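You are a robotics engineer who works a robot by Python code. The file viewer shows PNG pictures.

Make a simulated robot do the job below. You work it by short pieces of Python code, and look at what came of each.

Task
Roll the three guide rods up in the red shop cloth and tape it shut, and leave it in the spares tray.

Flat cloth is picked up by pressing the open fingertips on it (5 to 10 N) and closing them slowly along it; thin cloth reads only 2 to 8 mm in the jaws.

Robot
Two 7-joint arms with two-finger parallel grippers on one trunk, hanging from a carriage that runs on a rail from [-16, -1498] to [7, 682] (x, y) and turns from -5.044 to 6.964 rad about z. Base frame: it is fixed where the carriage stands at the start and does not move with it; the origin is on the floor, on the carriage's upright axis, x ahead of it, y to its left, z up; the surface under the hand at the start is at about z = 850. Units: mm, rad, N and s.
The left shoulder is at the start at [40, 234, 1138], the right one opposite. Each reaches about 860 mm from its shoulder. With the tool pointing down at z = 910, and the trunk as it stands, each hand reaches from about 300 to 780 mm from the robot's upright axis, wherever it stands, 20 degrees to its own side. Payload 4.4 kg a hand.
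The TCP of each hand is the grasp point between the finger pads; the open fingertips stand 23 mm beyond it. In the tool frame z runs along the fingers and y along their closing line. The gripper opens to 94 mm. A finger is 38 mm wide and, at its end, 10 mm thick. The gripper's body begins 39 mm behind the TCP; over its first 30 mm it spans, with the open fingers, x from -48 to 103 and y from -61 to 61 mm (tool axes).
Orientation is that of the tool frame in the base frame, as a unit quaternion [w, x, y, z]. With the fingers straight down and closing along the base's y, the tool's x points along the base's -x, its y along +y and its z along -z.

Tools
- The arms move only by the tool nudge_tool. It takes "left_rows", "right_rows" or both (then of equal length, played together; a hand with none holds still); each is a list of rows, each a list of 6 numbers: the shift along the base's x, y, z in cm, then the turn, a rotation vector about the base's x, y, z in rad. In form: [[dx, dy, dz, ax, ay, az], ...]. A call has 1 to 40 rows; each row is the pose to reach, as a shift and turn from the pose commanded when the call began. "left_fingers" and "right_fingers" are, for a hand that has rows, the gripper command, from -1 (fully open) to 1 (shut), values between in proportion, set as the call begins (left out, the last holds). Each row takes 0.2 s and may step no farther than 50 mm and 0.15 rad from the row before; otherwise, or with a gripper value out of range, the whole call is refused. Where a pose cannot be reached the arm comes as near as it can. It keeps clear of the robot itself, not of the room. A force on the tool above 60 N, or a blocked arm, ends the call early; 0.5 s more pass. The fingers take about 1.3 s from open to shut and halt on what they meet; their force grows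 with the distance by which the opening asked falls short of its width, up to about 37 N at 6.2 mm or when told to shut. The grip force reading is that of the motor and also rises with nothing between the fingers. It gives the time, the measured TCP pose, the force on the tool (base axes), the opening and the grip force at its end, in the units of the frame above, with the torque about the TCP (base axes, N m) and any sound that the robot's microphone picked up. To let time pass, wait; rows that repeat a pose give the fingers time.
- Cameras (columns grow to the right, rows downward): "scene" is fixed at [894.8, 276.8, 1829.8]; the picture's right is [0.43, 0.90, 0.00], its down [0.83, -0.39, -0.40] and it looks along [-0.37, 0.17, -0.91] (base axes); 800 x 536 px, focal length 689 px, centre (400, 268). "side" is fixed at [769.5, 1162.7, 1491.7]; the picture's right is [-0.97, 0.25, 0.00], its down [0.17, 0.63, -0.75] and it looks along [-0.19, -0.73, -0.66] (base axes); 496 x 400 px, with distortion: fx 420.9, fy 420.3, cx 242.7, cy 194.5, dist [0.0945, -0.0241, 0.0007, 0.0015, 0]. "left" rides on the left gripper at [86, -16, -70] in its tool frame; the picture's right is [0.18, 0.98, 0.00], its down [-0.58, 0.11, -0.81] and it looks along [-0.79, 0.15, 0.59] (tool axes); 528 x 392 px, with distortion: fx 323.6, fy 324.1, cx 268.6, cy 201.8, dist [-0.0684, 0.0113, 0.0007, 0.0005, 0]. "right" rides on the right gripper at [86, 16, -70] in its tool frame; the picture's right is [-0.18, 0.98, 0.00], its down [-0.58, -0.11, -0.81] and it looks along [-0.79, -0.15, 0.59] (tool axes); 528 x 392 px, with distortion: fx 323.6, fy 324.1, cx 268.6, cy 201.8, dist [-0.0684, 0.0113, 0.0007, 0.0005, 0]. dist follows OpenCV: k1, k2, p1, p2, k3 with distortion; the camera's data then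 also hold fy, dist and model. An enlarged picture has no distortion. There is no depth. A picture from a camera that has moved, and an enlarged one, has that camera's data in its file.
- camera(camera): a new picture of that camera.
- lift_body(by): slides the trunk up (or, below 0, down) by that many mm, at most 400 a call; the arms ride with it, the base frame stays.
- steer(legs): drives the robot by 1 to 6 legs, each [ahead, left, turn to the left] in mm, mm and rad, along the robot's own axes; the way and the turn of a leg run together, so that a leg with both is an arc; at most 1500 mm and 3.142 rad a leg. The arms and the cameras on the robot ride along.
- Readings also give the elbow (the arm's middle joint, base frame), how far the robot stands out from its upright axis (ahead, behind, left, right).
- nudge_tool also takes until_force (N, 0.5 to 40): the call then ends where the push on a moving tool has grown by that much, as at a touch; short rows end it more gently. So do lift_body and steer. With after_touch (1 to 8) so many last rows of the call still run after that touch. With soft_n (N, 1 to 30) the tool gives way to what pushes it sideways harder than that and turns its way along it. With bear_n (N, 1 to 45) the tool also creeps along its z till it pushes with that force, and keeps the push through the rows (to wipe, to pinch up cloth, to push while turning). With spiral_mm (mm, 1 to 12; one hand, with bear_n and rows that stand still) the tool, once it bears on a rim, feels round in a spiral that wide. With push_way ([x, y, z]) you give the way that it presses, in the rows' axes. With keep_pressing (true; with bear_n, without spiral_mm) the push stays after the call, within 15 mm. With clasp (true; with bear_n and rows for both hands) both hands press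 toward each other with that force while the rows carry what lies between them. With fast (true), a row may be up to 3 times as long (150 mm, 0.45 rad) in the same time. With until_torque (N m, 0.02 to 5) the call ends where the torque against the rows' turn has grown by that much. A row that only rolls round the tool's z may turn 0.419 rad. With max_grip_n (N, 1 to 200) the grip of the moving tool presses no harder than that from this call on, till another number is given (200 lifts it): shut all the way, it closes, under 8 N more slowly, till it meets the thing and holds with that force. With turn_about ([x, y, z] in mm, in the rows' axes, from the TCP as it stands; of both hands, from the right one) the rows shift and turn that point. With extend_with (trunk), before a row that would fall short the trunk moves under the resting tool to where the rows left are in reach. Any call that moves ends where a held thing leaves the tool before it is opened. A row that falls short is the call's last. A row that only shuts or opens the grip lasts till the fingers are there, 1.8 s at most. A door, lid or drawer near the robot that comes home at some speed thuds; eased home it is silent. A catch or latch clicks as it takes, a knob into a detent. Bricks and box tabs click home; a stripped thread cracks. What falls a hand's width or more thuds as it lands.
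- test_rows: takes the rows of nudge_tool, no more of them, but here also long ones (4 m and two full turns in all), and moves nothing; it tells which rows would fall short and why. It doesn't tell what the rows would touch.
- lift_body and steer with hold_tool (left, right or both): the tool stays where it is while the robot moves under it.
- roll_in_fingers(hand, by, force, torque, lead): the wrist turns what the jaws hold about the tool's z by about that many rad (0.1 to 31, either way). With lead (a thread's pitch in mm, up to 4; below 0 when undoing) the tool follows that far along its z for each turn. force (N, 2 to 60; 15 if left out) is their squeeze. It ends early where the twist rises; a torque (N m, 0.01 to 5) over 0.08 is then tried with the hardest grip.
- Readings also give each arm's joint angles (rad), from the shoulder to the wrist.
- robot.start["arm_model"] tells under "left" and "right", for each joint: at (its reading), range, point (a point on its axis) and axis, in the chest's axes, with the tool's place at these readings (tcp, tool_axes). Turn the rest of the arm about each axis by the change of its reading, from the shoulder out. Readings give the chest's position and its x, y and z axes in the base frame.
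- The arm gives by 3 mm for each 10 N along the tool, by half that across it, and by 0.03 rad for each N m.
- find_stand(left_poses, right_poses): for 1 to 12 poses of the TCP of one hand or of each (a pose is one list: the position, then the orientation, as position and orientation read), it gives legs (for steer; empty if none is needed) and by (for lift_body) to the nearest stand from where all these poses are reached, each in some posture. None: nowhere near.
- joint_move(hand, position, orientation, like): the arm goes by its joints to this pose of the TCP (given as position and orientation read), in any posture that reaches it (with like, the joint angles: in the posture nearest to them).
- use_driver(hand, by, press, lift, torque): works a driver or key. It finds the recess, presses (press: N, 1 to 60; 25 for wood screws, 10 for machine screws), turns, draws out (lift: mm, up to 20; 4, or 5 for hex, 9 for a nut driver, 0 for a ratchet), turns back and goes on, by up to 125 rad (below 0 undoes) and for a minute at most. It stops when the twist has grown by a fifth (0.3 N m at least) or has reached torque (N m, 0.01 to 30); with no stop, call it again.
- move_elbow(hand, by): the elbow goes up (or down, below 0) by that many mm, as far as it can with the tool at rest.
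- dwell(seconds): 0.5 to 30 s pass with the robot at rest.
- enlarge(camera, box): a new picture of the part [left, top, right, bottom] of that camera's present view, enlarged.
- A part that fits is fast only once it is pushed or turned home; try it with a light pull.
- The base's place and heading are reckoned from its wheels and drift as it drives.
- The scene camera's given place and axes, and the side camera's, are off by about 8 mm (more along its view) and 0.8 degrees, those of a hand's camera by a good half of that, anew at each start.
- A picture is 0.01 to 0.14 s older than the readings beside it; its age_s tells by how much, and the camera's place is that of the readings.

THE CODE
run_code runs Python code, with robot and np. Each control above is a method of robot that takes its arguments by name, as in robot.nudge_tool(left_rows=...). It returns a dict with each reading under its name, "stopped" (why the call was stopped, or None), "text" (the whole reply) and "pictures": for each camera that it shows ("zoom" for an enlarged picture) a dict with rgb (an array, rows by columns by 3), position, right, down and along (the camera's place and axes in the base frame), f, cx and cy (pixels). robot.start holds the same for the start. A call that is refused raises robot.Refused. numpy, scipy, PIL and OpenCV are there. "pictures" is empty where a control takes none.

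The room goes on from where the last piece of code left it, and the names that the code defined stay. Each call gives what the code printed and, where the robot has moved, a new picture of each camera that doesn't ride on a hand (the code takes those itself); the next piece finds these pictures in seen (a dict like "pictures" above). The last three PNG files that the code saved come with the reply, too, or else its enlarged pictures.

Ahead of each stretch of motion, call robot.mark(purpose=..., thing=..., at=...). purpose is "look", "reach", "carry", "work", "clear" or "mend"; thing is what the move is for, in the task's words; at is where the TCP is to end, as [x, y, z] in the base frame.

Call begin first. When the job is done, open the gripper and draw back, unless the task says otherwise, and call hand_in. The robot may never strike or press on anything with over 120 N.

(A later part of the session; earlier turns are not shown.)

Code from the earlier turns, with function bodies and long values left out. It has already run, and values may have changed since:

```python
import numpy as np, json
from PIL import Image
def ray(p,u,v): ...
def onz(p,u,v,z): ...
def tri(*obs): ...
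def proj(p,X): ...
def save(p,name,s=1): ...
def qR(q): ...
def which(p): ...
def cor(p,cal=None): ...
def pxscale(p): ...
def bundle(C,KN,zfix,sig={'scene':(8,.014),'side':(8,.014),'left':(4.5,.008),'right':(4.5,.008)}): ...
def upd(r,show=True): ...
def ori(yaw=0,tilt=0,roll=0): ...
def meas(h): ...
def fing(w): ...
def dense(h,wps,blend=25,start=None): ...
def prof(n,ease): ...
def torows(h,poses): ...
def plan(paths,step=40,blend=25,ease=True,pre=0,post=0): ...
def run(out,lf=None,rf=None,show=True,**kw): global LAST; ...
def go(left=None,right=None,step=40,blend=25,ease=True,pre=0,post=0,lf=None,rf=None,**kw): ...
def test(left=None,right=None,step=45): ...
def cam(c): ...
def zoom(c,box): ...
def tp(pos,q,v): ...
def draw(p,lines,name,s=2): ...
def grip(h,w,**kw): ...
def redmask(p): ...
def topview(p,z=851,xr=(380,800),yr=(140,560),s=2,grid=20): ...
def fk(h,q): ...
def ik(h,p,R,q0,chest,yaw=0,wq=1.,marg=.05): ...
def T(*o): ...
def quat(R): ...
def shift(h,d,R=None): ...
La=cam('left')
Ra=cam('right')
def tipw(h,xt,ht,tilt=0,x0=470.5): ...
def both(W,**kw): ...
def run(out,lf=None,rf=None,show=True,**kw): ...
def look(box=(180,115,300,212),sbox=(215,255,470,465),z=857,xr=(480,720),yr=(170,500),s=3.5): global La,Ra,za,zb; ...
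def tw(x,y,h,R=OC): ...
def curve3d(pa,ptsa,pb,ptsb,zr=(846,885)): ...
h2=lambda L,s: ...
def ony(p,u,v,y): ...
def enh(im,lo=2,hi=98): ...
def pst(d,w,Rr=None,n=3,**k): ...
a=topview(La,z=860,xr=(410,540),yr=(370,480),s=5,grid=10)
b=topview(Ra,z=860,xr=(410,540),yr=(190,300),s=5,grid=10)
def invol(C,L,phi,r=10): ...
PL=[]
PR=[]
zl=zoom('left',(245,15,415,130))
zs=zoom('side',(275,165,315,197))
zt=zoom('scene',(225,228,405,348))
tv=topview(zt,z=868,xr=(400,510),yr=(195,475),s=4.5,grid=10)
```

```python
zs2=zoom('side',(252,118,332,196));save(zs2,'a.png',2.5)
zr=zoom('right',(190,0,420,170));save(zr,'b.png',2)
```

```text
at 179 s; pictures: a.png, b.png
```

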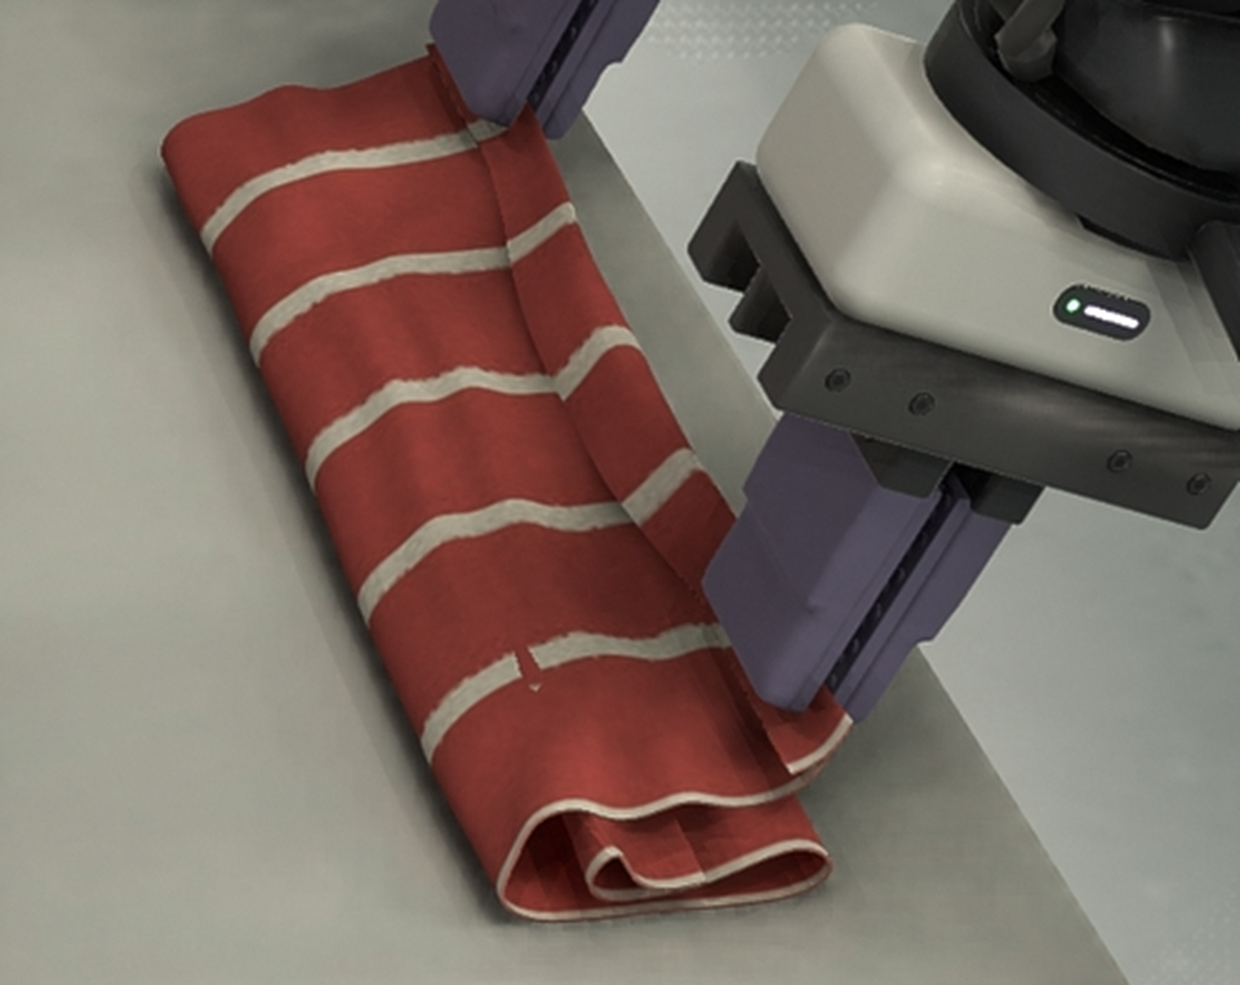

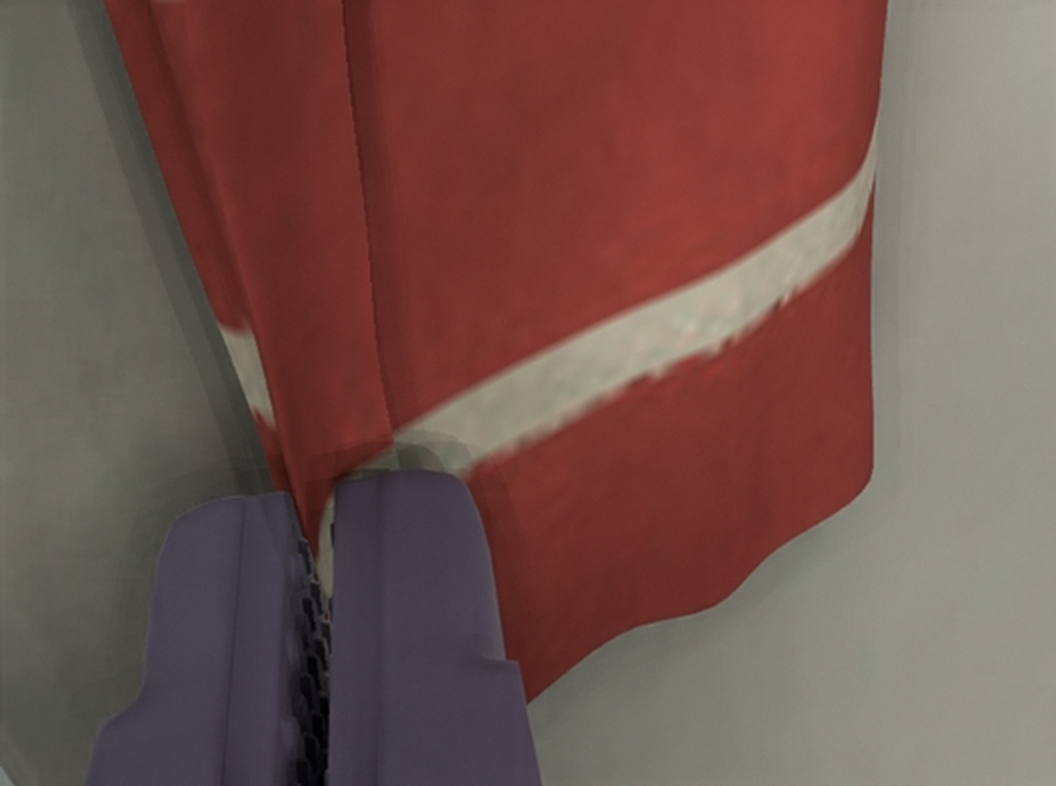

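```python
for nm,y,pts in (('s417',418.3,[(433,765),(445,735),(480,700),(520,678),(570,657),(620,657),(660,655),(700,645)]),
              ('s372',373.7,[(372,628),(390,590),(430,552),(470,533),(520,520),(560,528),(610,526)]),
              ('s327',329,[(316,490),(335,452),(370,420),(410,398),(465,388),(510,394),(550,392)]),
              ('s242',243.3,[(213,252),(232,215),(270,190),(320,174),(370,168),(420,160),(470,148)])):
    print(nm,[tuple(ony(zs2,u/2.5,v/2.5,y)[[0,2]]) for u,v in pts])
# left end
for n,a,b in (('outer front',(917,370),(250,450)),('inner rear',(127,190),(832,535)),('hem edge',(497,185),(585,560)),('hem top',(806,245),(418,500)),('outer edge corner',(374,468),(753,348))):
    print(n,T((zl,a[0]/2,a[1]/2),(zs,b[0]/2,b[1]/2)))
print(onz(cor(zr),225/2,340/2,858),onz(cor(zr),110/2,0,858),onz(cor(zl),85/2,350/2,858),onz(cor(zl),50/2,650/2,858))
```

```text
s417 [(np.float64(490.5), np.float64(854.2)), (np.float64(488.5), np.float64(861.1)), (np.float64(482.0), np.float64(868.2)), (np.float64(474.3), np.float64(871.9)), (np.float64(464.6), np.float64(875.0)), (np.float64(454.5), np.float64(873.0)), (np.float64(446.4), np.float64(871.9)), (np.float64(438.4), np.float64(872.8))]
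s372 [(np.float64(488.4), np.float64(853.4)), (np.float64(485.1), np.float64(862.1)), (np.float64(477.3), np.float64(869.9)), (np.float64(469.3), np.float64(872.9)), (np.float64(459.2), np.float64(874.2)), (np.float64(450.7), np.float64(870.7)), (np.float64(440.3), np.float64(869.2))]
s327 [(np.float64(486.0), np.float64(854.9)), (np.float64(482.4), np.float64(863.6)), (np.float64(475.3), np.float64(870.2)), (np.float64(467.1), np.float64(874.1)), (np.float64(455.5), np.float64(874.5)), (np.float64(445.8), np.float64(871.3)), (np.float64(437.2), np.float64(870.2))]
s242 [(np.float64(482.5), np.float64(856.6)), (np.float64(478.5), np.float64(865.3)), (np.float64(470.3), np.float64(870.2)), (np.float64(459.3), np.float64(872.4)), (np.float64(448.1), np.float64(872.1)), (np.float64(436.9), np.float64(872.2)), (np.float64(425.8), np.float64(873.5))]
outer front (array([485.1, 456.6, 870.1]), [0.8, 0.8])
inner rear (array([429.7, 466.8, 856.4]), [1.1, 1.1])
hem edge (array([454.4, 466. , 858.2]), [1.2, 1.2])
hem top (array([471.6, 465.8, 868.6]), [0.7, 0.7])
outer edge corner (array([437.3, 460.9, 876.4]), [1.1, 1.1])
[419.08360325 249.56694718 858.        ] [419.40115988 275.86462237 858.        ] [428.16214293 456.69550918 858.        ] [428.39348134 433.51340207 858.        ]
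at 179 s; pictures: none, as the robot has not moved
```

```python
robot.mark(purpose='mend',thing='outer layer of the red shop cloth, laid open again because the roll is slack',at=[598,431,876])
PL=[];PR=[]
for phi,t in ((150,-22),(125,-15),(100,-9),(75,-4),(50,0),(28,0),(16,0)):
    x,h=invol(480.5,81,phi);PL.append(tw(x,432,h+2,ori(-2,t)))
    x,h=invol(473,82,phi);PR.append(tw(x,228,h+2,ori(-2,t)))
print([p[0].round() for p in PL],[p[0].round() for p in PR])
go(left=PL,right=PR,step=20,blend=10)
look(box=(215,110,330,200),sbox=(195,215,450,425),xr=(390,640))
```

```text
[array([429., 432., 917.]), array([449., 432., 936.]), array([476., 432., 947.]), array([506., 432., 946.]), array([535., 432., 932.]), array([552., 432., 910.]), array([558., 432., 895.])] [array([421., 228., 918.]), array([441., 228., 937.]), array([468., 228., 948.]), array([499., 228., 947.]), array([528., 228., 933.]), array([546., 228., 910.]), array([552., 228., 895.])]
t 182.0 stopped: None
   left [559.8, 432.3, 895.1] cmd [558.4 432.  894.9] F [-0.3, -0.3, -0.6] T [-0.05, -0.04, -0.01] open 2.0 g 19.8
   right [551.8, 226.8, 893.6] cmd [551.9 228.  895.2] F [-0.4, 0.2, 0.3] T [-0.02, 0.0, 0.02] open 2.1 g 18.2
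at 182 s; pictures: scene, side, a.png, b.png, c.png
```

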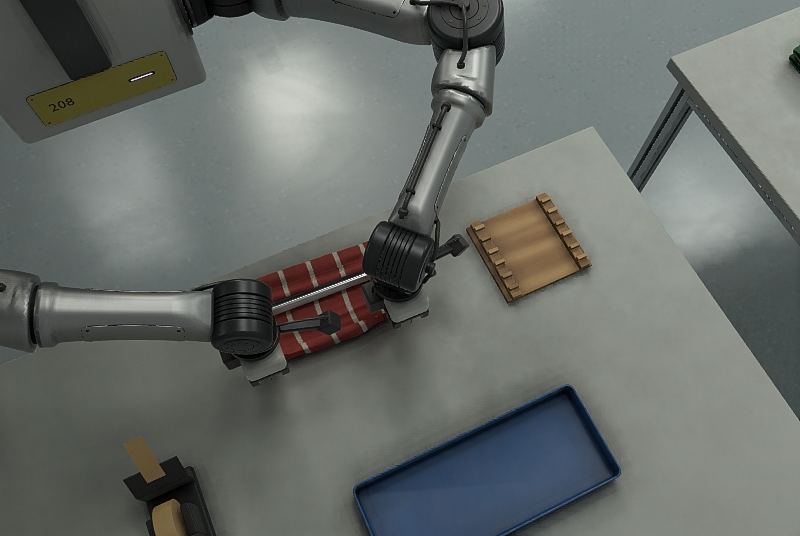

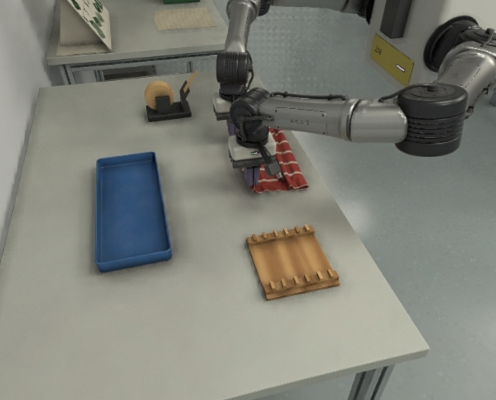

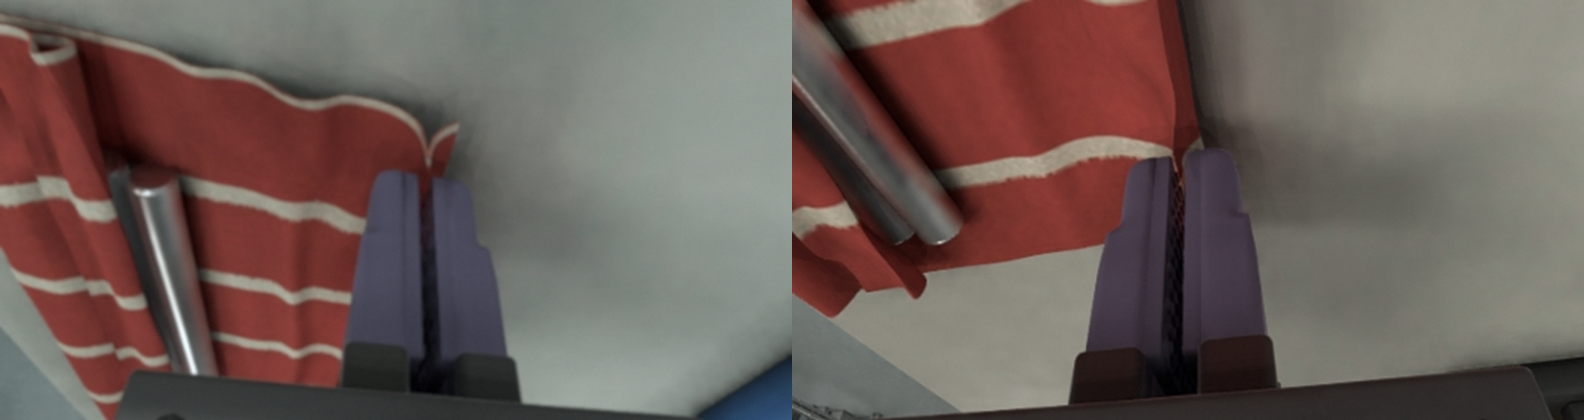

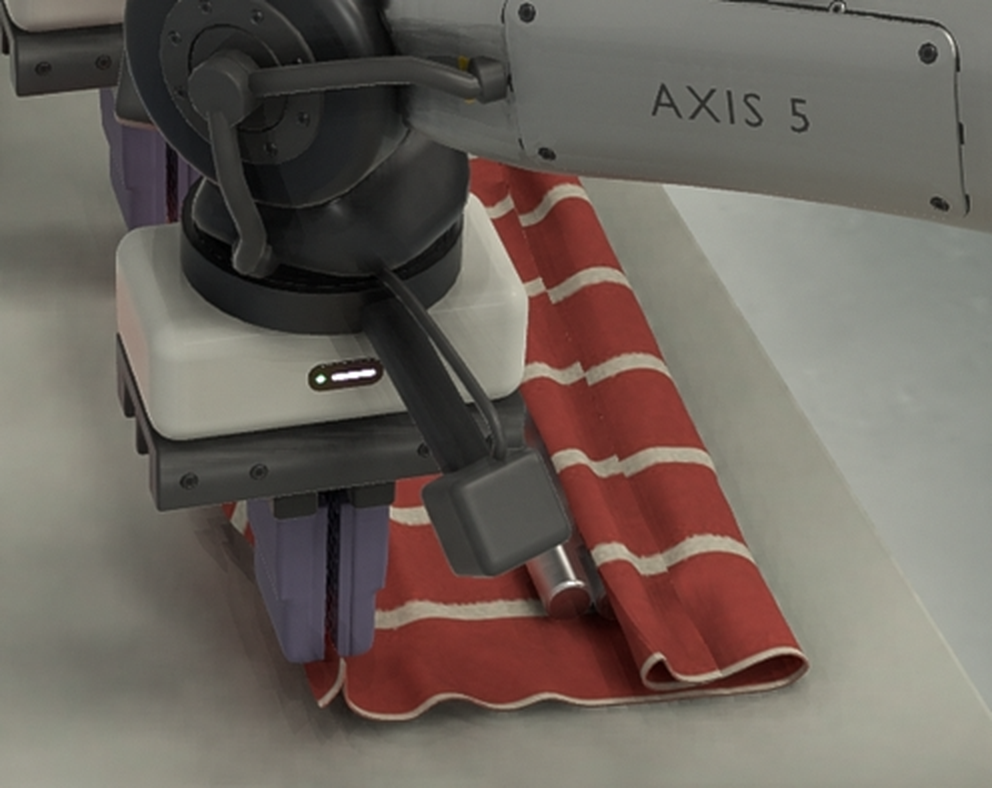

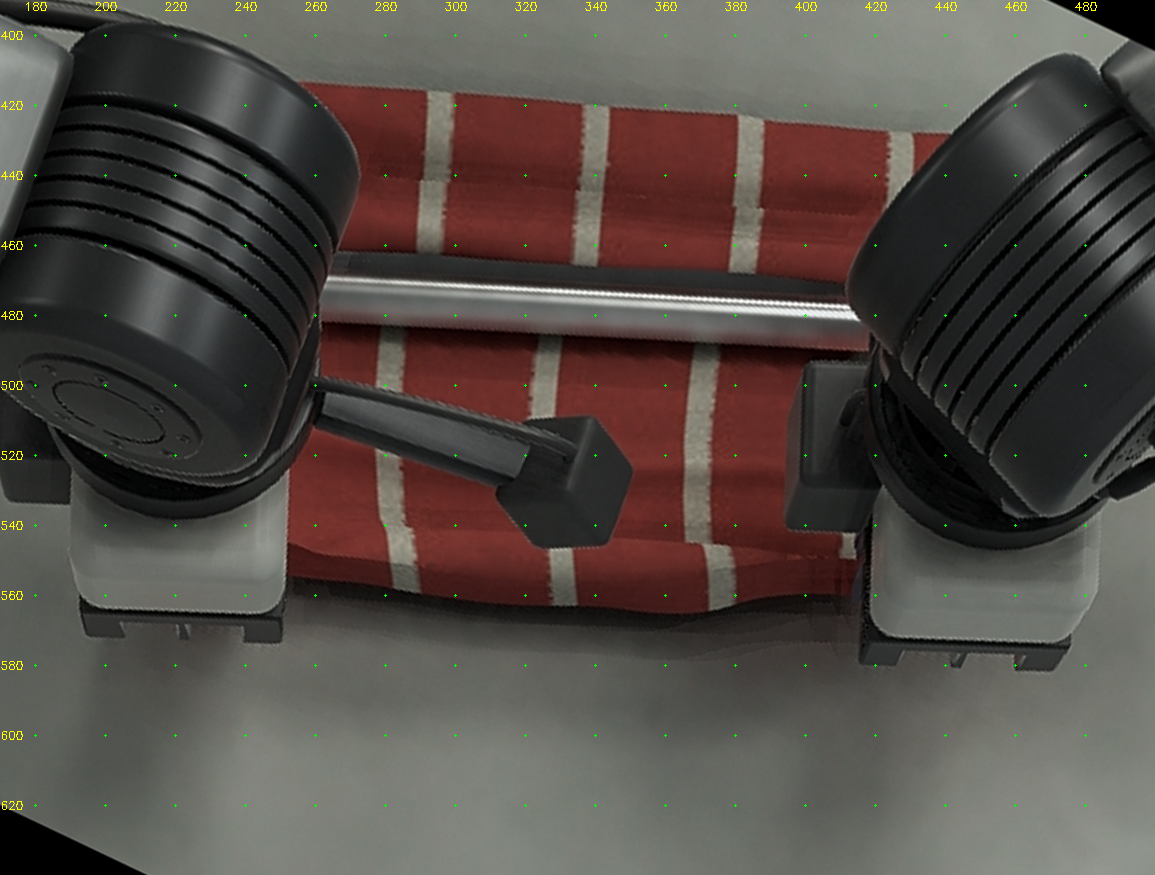

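```python
go(left=[tw(604,432,17)],right=[tw(597,228,17)],step=7)
go(left=[tw(602,432,3.5)],right=[tw(595,228,4.5)],step=4)
robot.mark(purpose='mend',thing='inner hem of the red shop cloth',at=[505,450,905])
go(left=[tw(606,432,8),tw(604,434,34)],right=[tw(599,228,8),tw(597,226,34)],lf=22,rf=22,pre=1,step=14,blend=5)
look(box=(205,110,330,205),sbox=(195,215,450,425),xr=(410,660))
```

```text
t 184.4 stopped: None
   left [604.3, 430.0, 889.6] cmd [604. 432. 890.] F [-1.3, -0.5, -0.3] T [0.01, 0.01, -0.04] open 2.0 g 20.0
   right [595.9, 227.3, 888.8] cmd [597. 228. 890.] F [-0.3, 0.1, 0.1] T [-0.04, 0.02, 0.03] open 2.1 g 18.2
t 185.8 stopped: None
   left [604.2, 431.2, 875.5] cmd [602.  432.  876.5] F [-1.3, -1.3, 0.2] T [-0.01, -0.03, 0.0] open 2.0 g 20.0
   right [594.3, 228.8, 878.1] cmd [595.  228.  877.5] F [0.4, 0.2, 0.0] T [0.0, -0.03, 0.0] open 2.1 g 18.1
t 187.8 stopped: None
   left [605.5, 433.1, 905.8] cmd [604. 434. 907.] F [-0.1, 0.6, -0.3] T [0.01, 0.03, 0.01] open 22.0 g 0.1
   right [595.5, 225.0, 906.7] cmd [597. 226. 907.] F [0.0, 0.5, -0.6] T [0.02, -0.01, -0.01] open 22.0 g 0.0
at 188 s; pictures: scene, side, a.png, b.png, c.png
```

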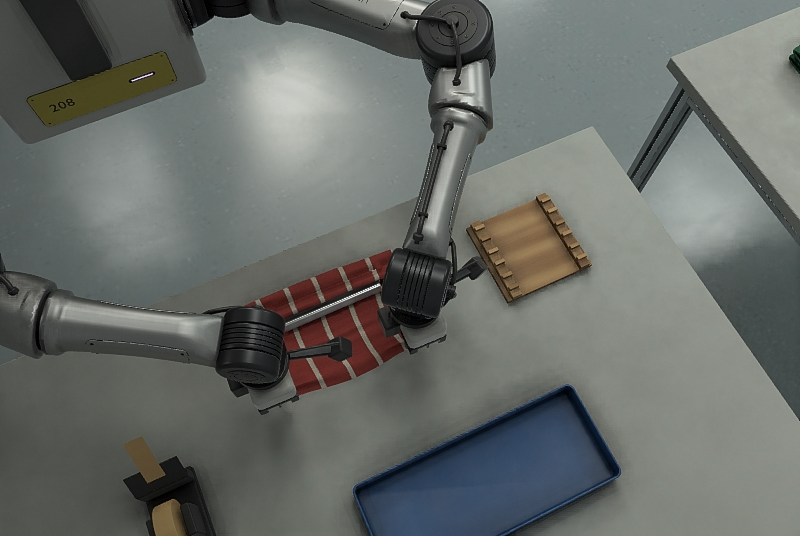

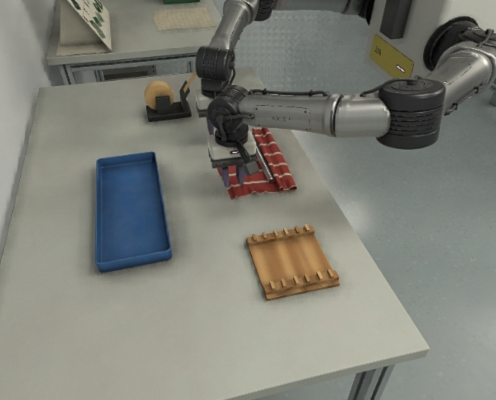

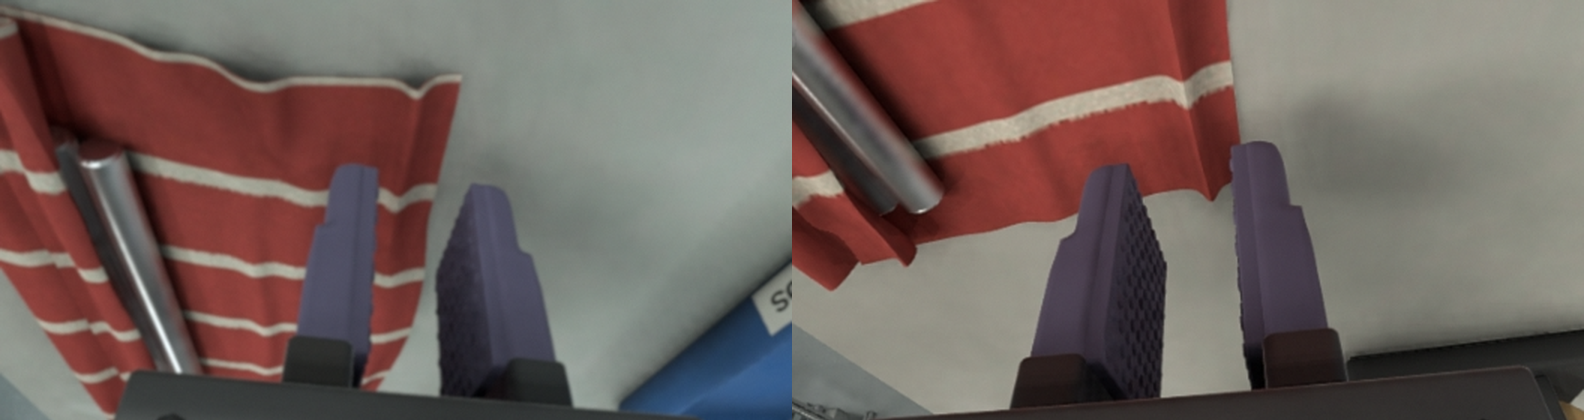

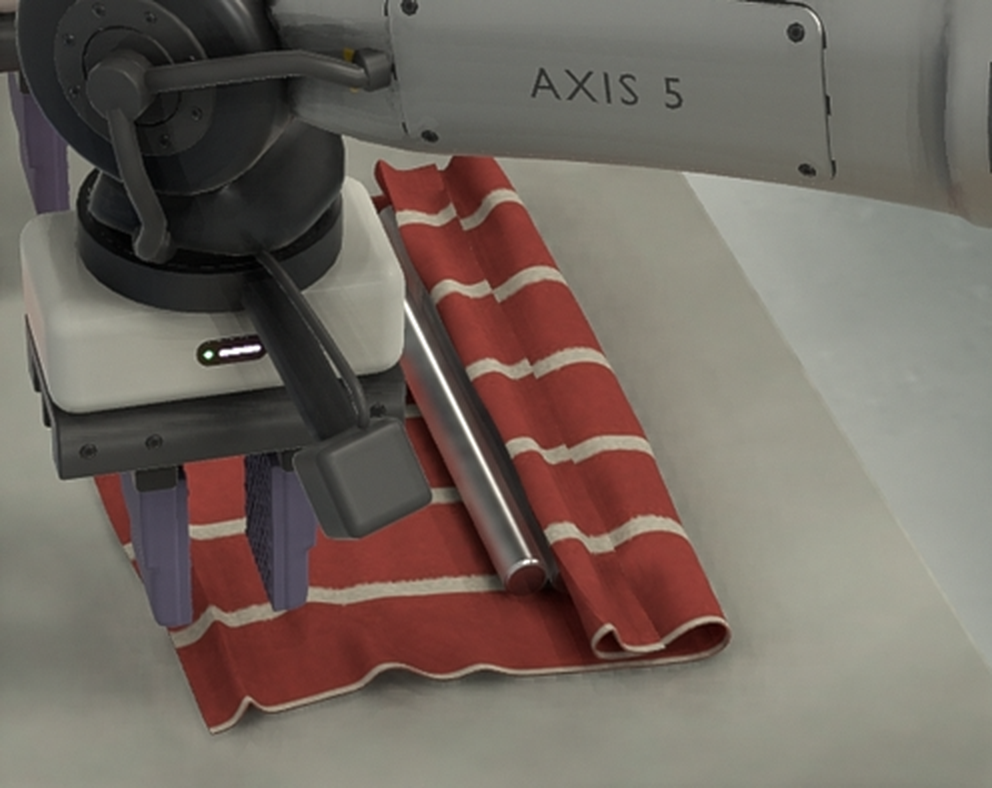

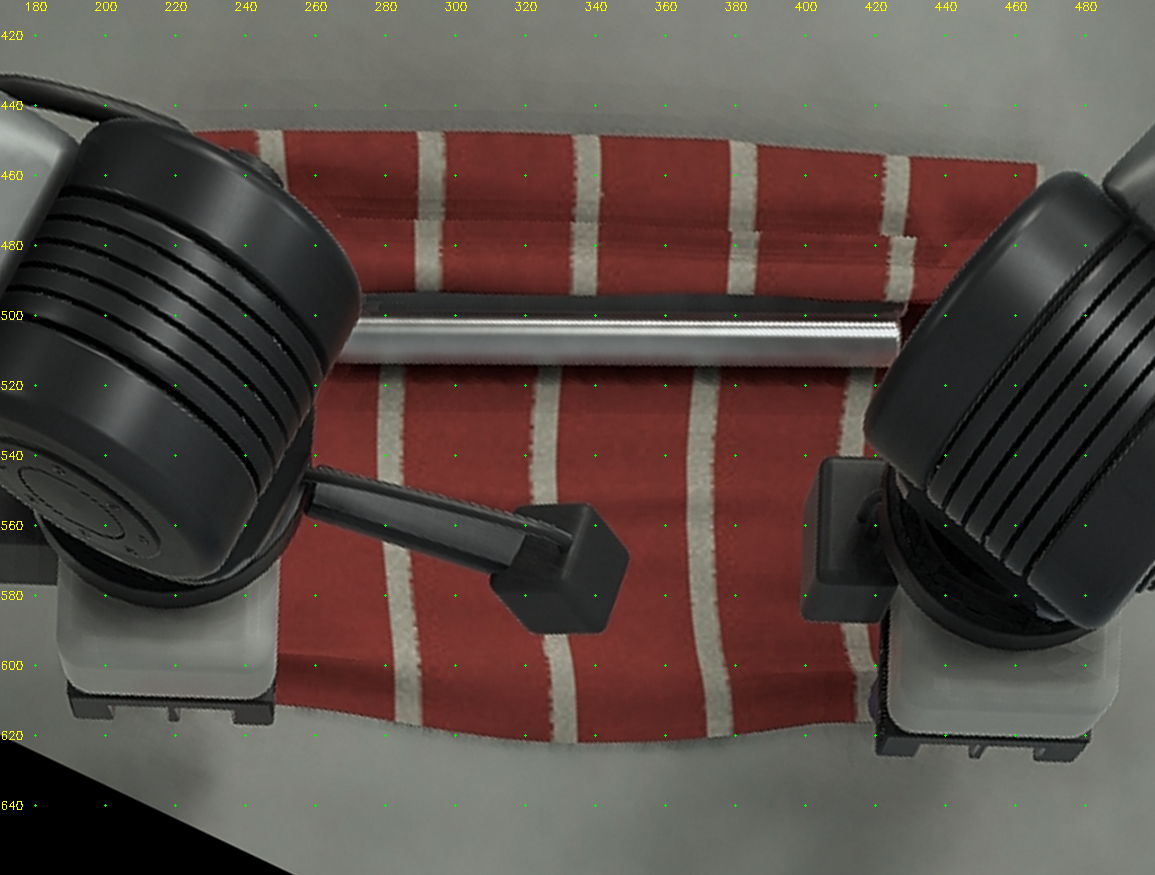

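```python
go(left=[tw(490,452,36)],right=[tw(490,205,36)],lf=26,rf=26,step=28)
zl=zoom('left',(180,40,340,160));zr=zoom('right',(160,20,320,140));zs=zoom('side',(258,122,308,196))
save(zl,'a.png',1.6);save(zr,'b.png',1.6);save(zs,'c.png',2.5)
```

```text
t 189.4 stopped: None
   left [490.5, 451.7, 909.9] cmd [490. 452. 909.] F [0.0, -1.3, 1.3] T [0.0, 0.0, 0.0] open 25.8 g 0.0
   right [487.4, 203.4, 906.9] cmd [490. 205. 909.] F [1.2, -0.5, 0.2] T [0.0, -0.04, 0.02] open 26.0 g 0.0
at 189 s; pictures: scene, side, a.png, b.png, c.png
```

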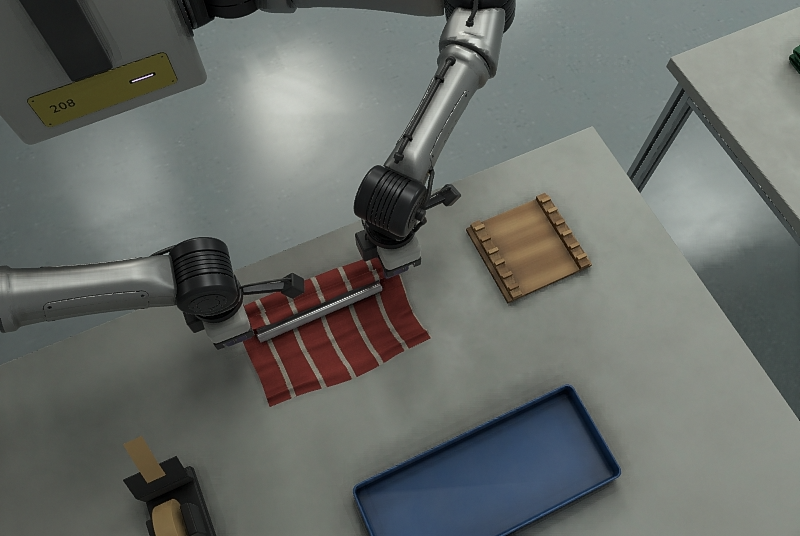

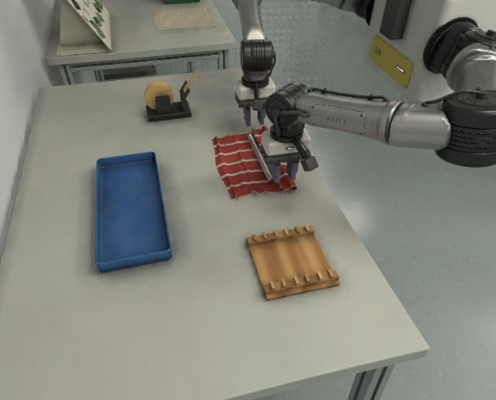

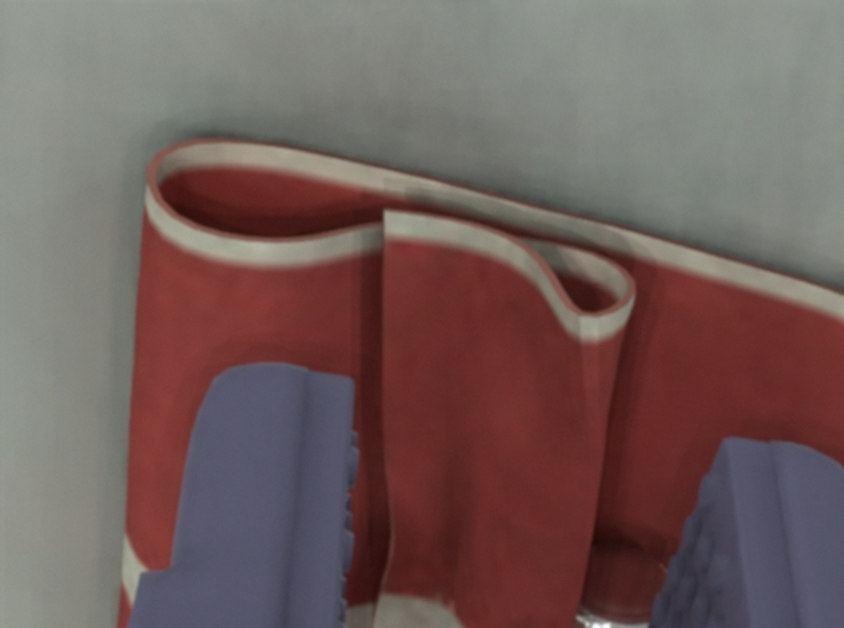

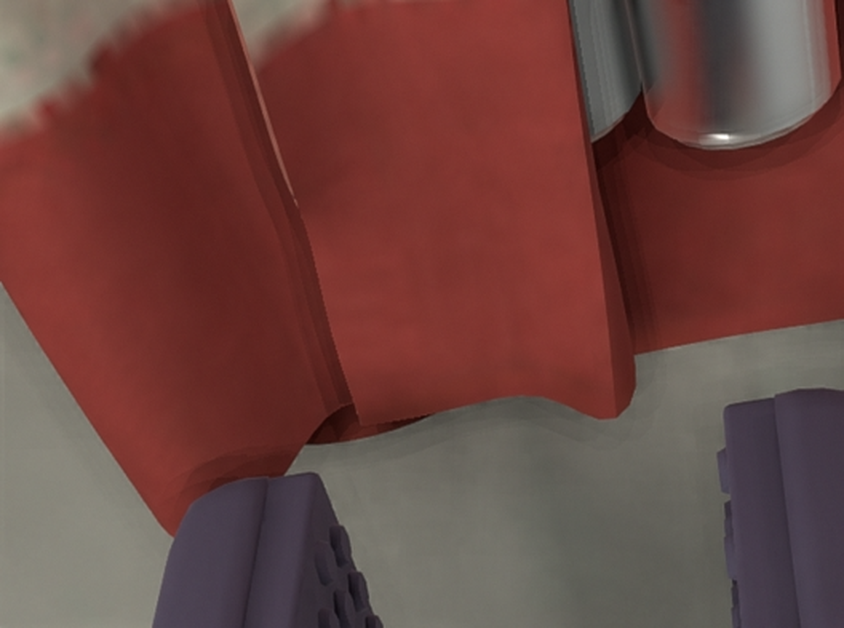

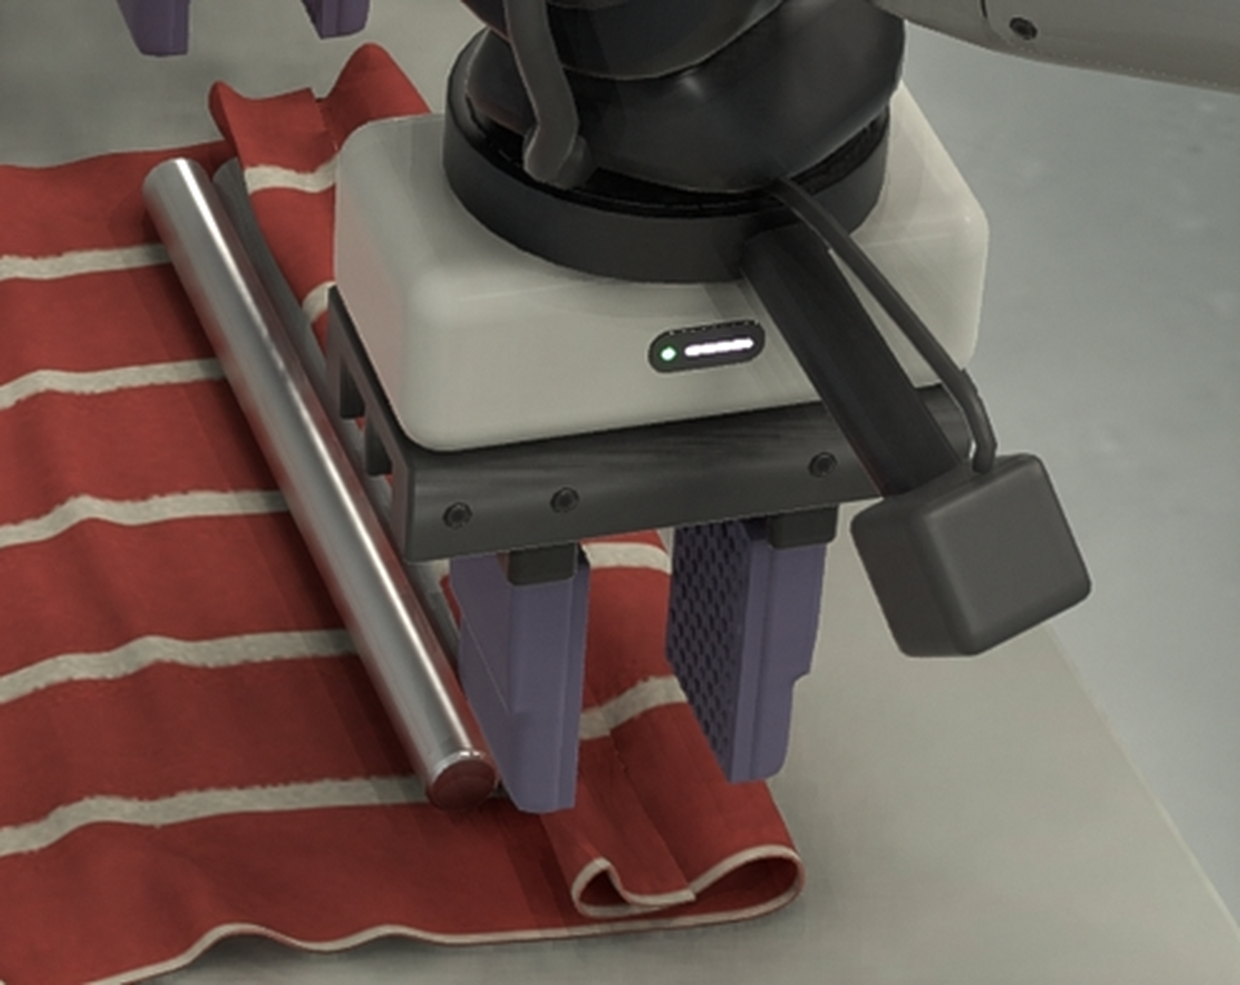

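```python
for n,a,b in (('L edge',(385,211),(694,897)),('L peak',(585,316),(604,858)),('L front',(633,290),(574,895)),('L rear',(147,190),(803,875)),('L looptop',(275,238),(775,846))):
    print(n,T((zl,a[0]/1.6,a[1]/1.6),(zs,b[0]/2.5,b[1]/2.5)))
for n,a,b in (('R edge',(358,425),(311,88)),('R peak',(610,418),(220,82)),('R low',(525,396),(262,98)),('R C end top',(722,150),(178,159)),('R loop top',(215,560),(372,44))):
    print(n,T((zr,a[0]/1.6,a[1]/1.6),(zs,b[0]/2.5,b[1]/2.5)))
print(onz(cor(zr),595/1.6,143/1.6,864),onz(cor(zr),722/1.6,150/1.6,864.5),onz(cor(zr),640/1.6,353/1.6,851),onz(cor(zs),462/2.5,781/2.5,857.8))
```

```text
L edge (array([480.1, 466.8, 859.4]), [1.7, 1.7])
L peak (array([496.7, 467.3, 871.5]), [0.8, 0.8])
L front (array([501.3, 465.1, 863.1]), [1.5, 1.5])
L rear (array([460.4, 465.8, 859.3]), [2.2, 2.2])
L looptop (array([471.3, 476.3, 877.6]), [2.8, 2.8])
R edge (array([474.4, 213.7, 866.7]), [0.6, 0.6])
R peak (array([494.2, 213.6, 871.5]), [0.9, 0.9])
R low (array([486.4, 213.8, 866.6]), [2.1, 2.1])
R C end top (array([506. , 227.1, 863.2]), [0.2, 0.2])
R loop top (array([459.1, 205.7, 869.7]), [0.9, 0.9])
[497.65829119 229.92707488 864.        ] [506.17186977 227.69246726 864.5       ] [496.34760418 204.49894794 851.        ] [508.14170015 426.36330899 857.8       ]
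at 189 s; pictures: none, as the robot has not moved
```

```python
go(left=[tw(493,452,22)],right=[tw(492,206.5,24)],lf=21,rf=21,step=12)
go(left=[tw(493,452,10)],right=[tw(492,206.5,12.5)],step=3.5,ease=False,until_force=3)
look(box=(240,120,320,200),sbox=(195,215,450,425),xr=(410,660))
```

```text
t 190.4 stopped: None
   left [494.0, 451.3, 894.2] cmd [493. 452. 895.] F [0.9, -0.1, 0.6] T [0.02, 0.0, 0.02] open 21.0 g 0.1
   right [490.8, 207.0, 895.8] cmd [492.  206.5 897. ] F [-0.4, -1.3, -0.4] T [-0.02, -0.01, -0.01] open 21.1 g 0.1
t 191.8 stopped: stopped in row 4 (left hand): the force on the tool changed by as much as was asked; the commanded pose now lies on the row's line, as far along as the tool got
   left [494.2, 452.6, 886.5] cmd [494.2 452.6 886.5] F [-0.6, 0.4, 0.5] T [0.03, 0.0, -0.01] open 21.0 g 0.1
   right [491.7, 208.0, 888.0] cmd [491.7 208.  888. ] F [0.3, -0.2, -0.8] T [-0.02, -0.02, 0.0] open 21.1 g 0.0
at 192 s; pictures: scene, side, a.png, b.png, c.png
```

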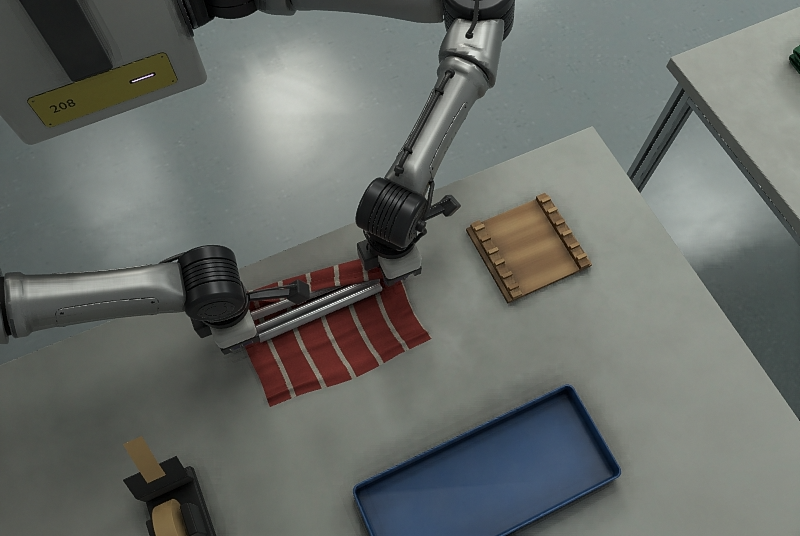

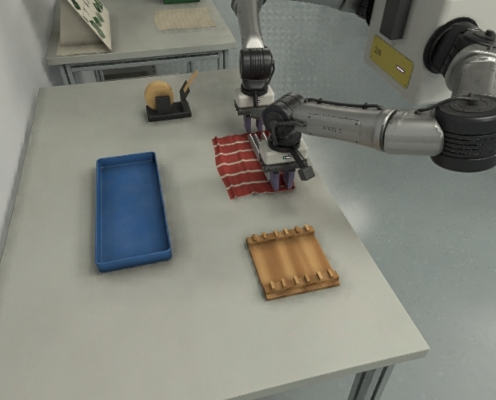

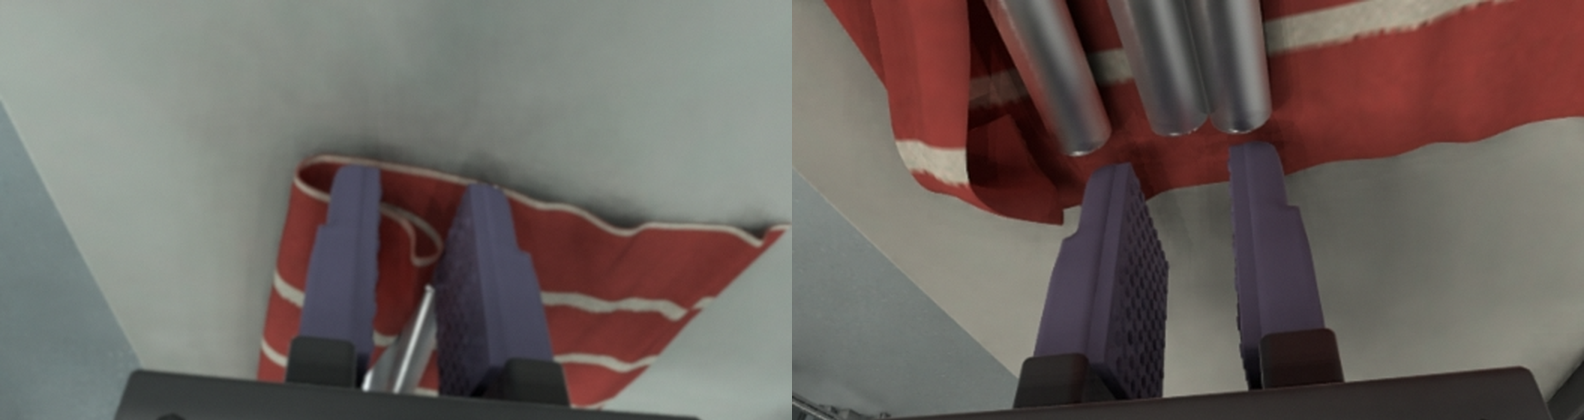

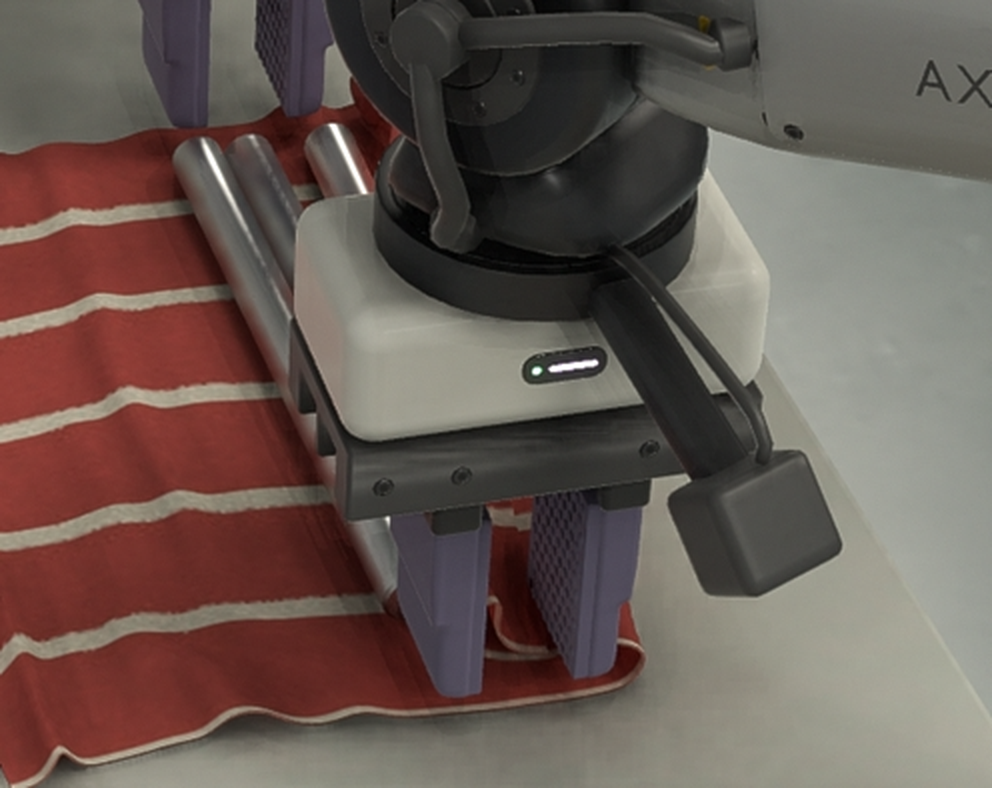

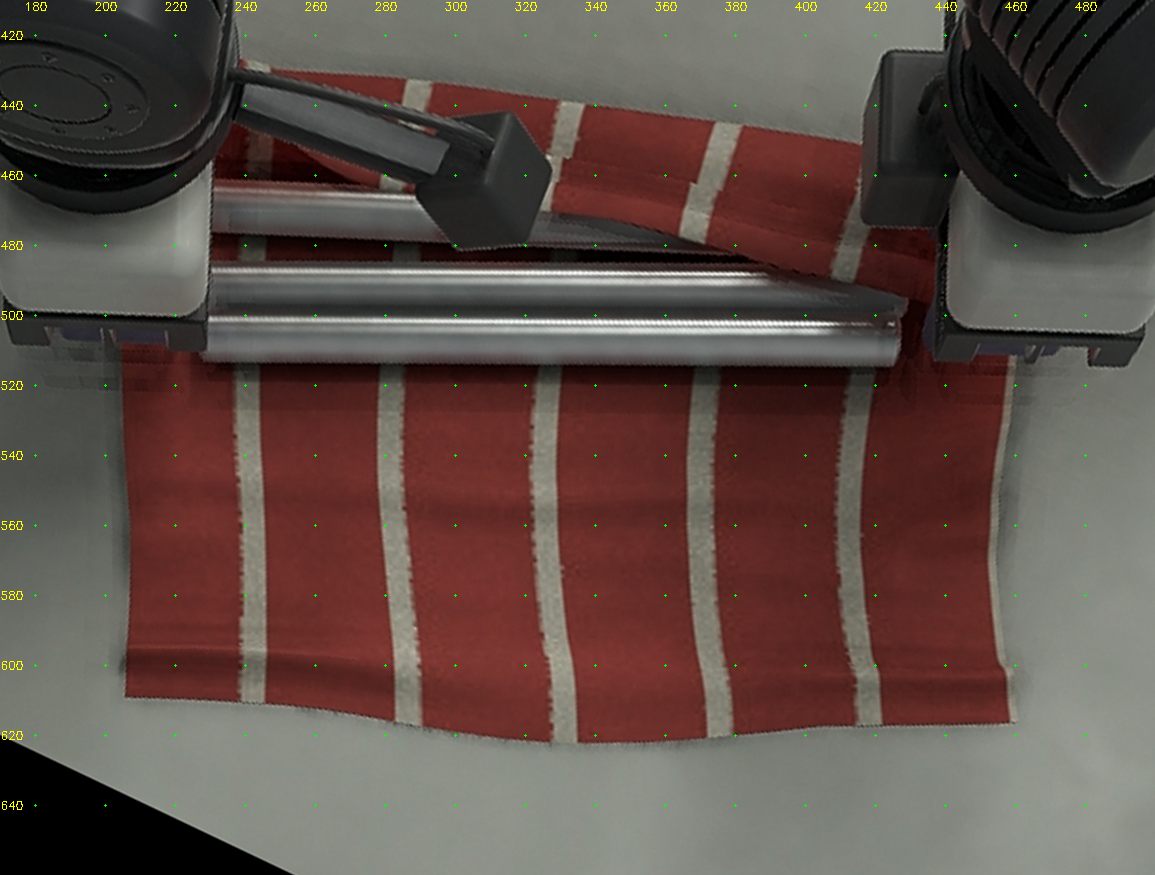

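```python
print(LAST['text'][-300:])
look(box=(240,120,320,200),sbox=(195,215,450,425),xr=(390,640))
```

```text
n: [2.1, 164.8, 1082.2]
chest axes: [[1.0, -0.0022, 0.0], [0.0022, 1.0, 0.0001], [0.0, -0.0001, 1.0]]
stops so far: 2, the hardest at 100 N
stopped in row 4 (left hand): the force on the tool changed by as much as was asked; the commanded pose now lies on the row's line, as far along as the tool got
at 192 s; pictures: a.png, b.png, c.png
```

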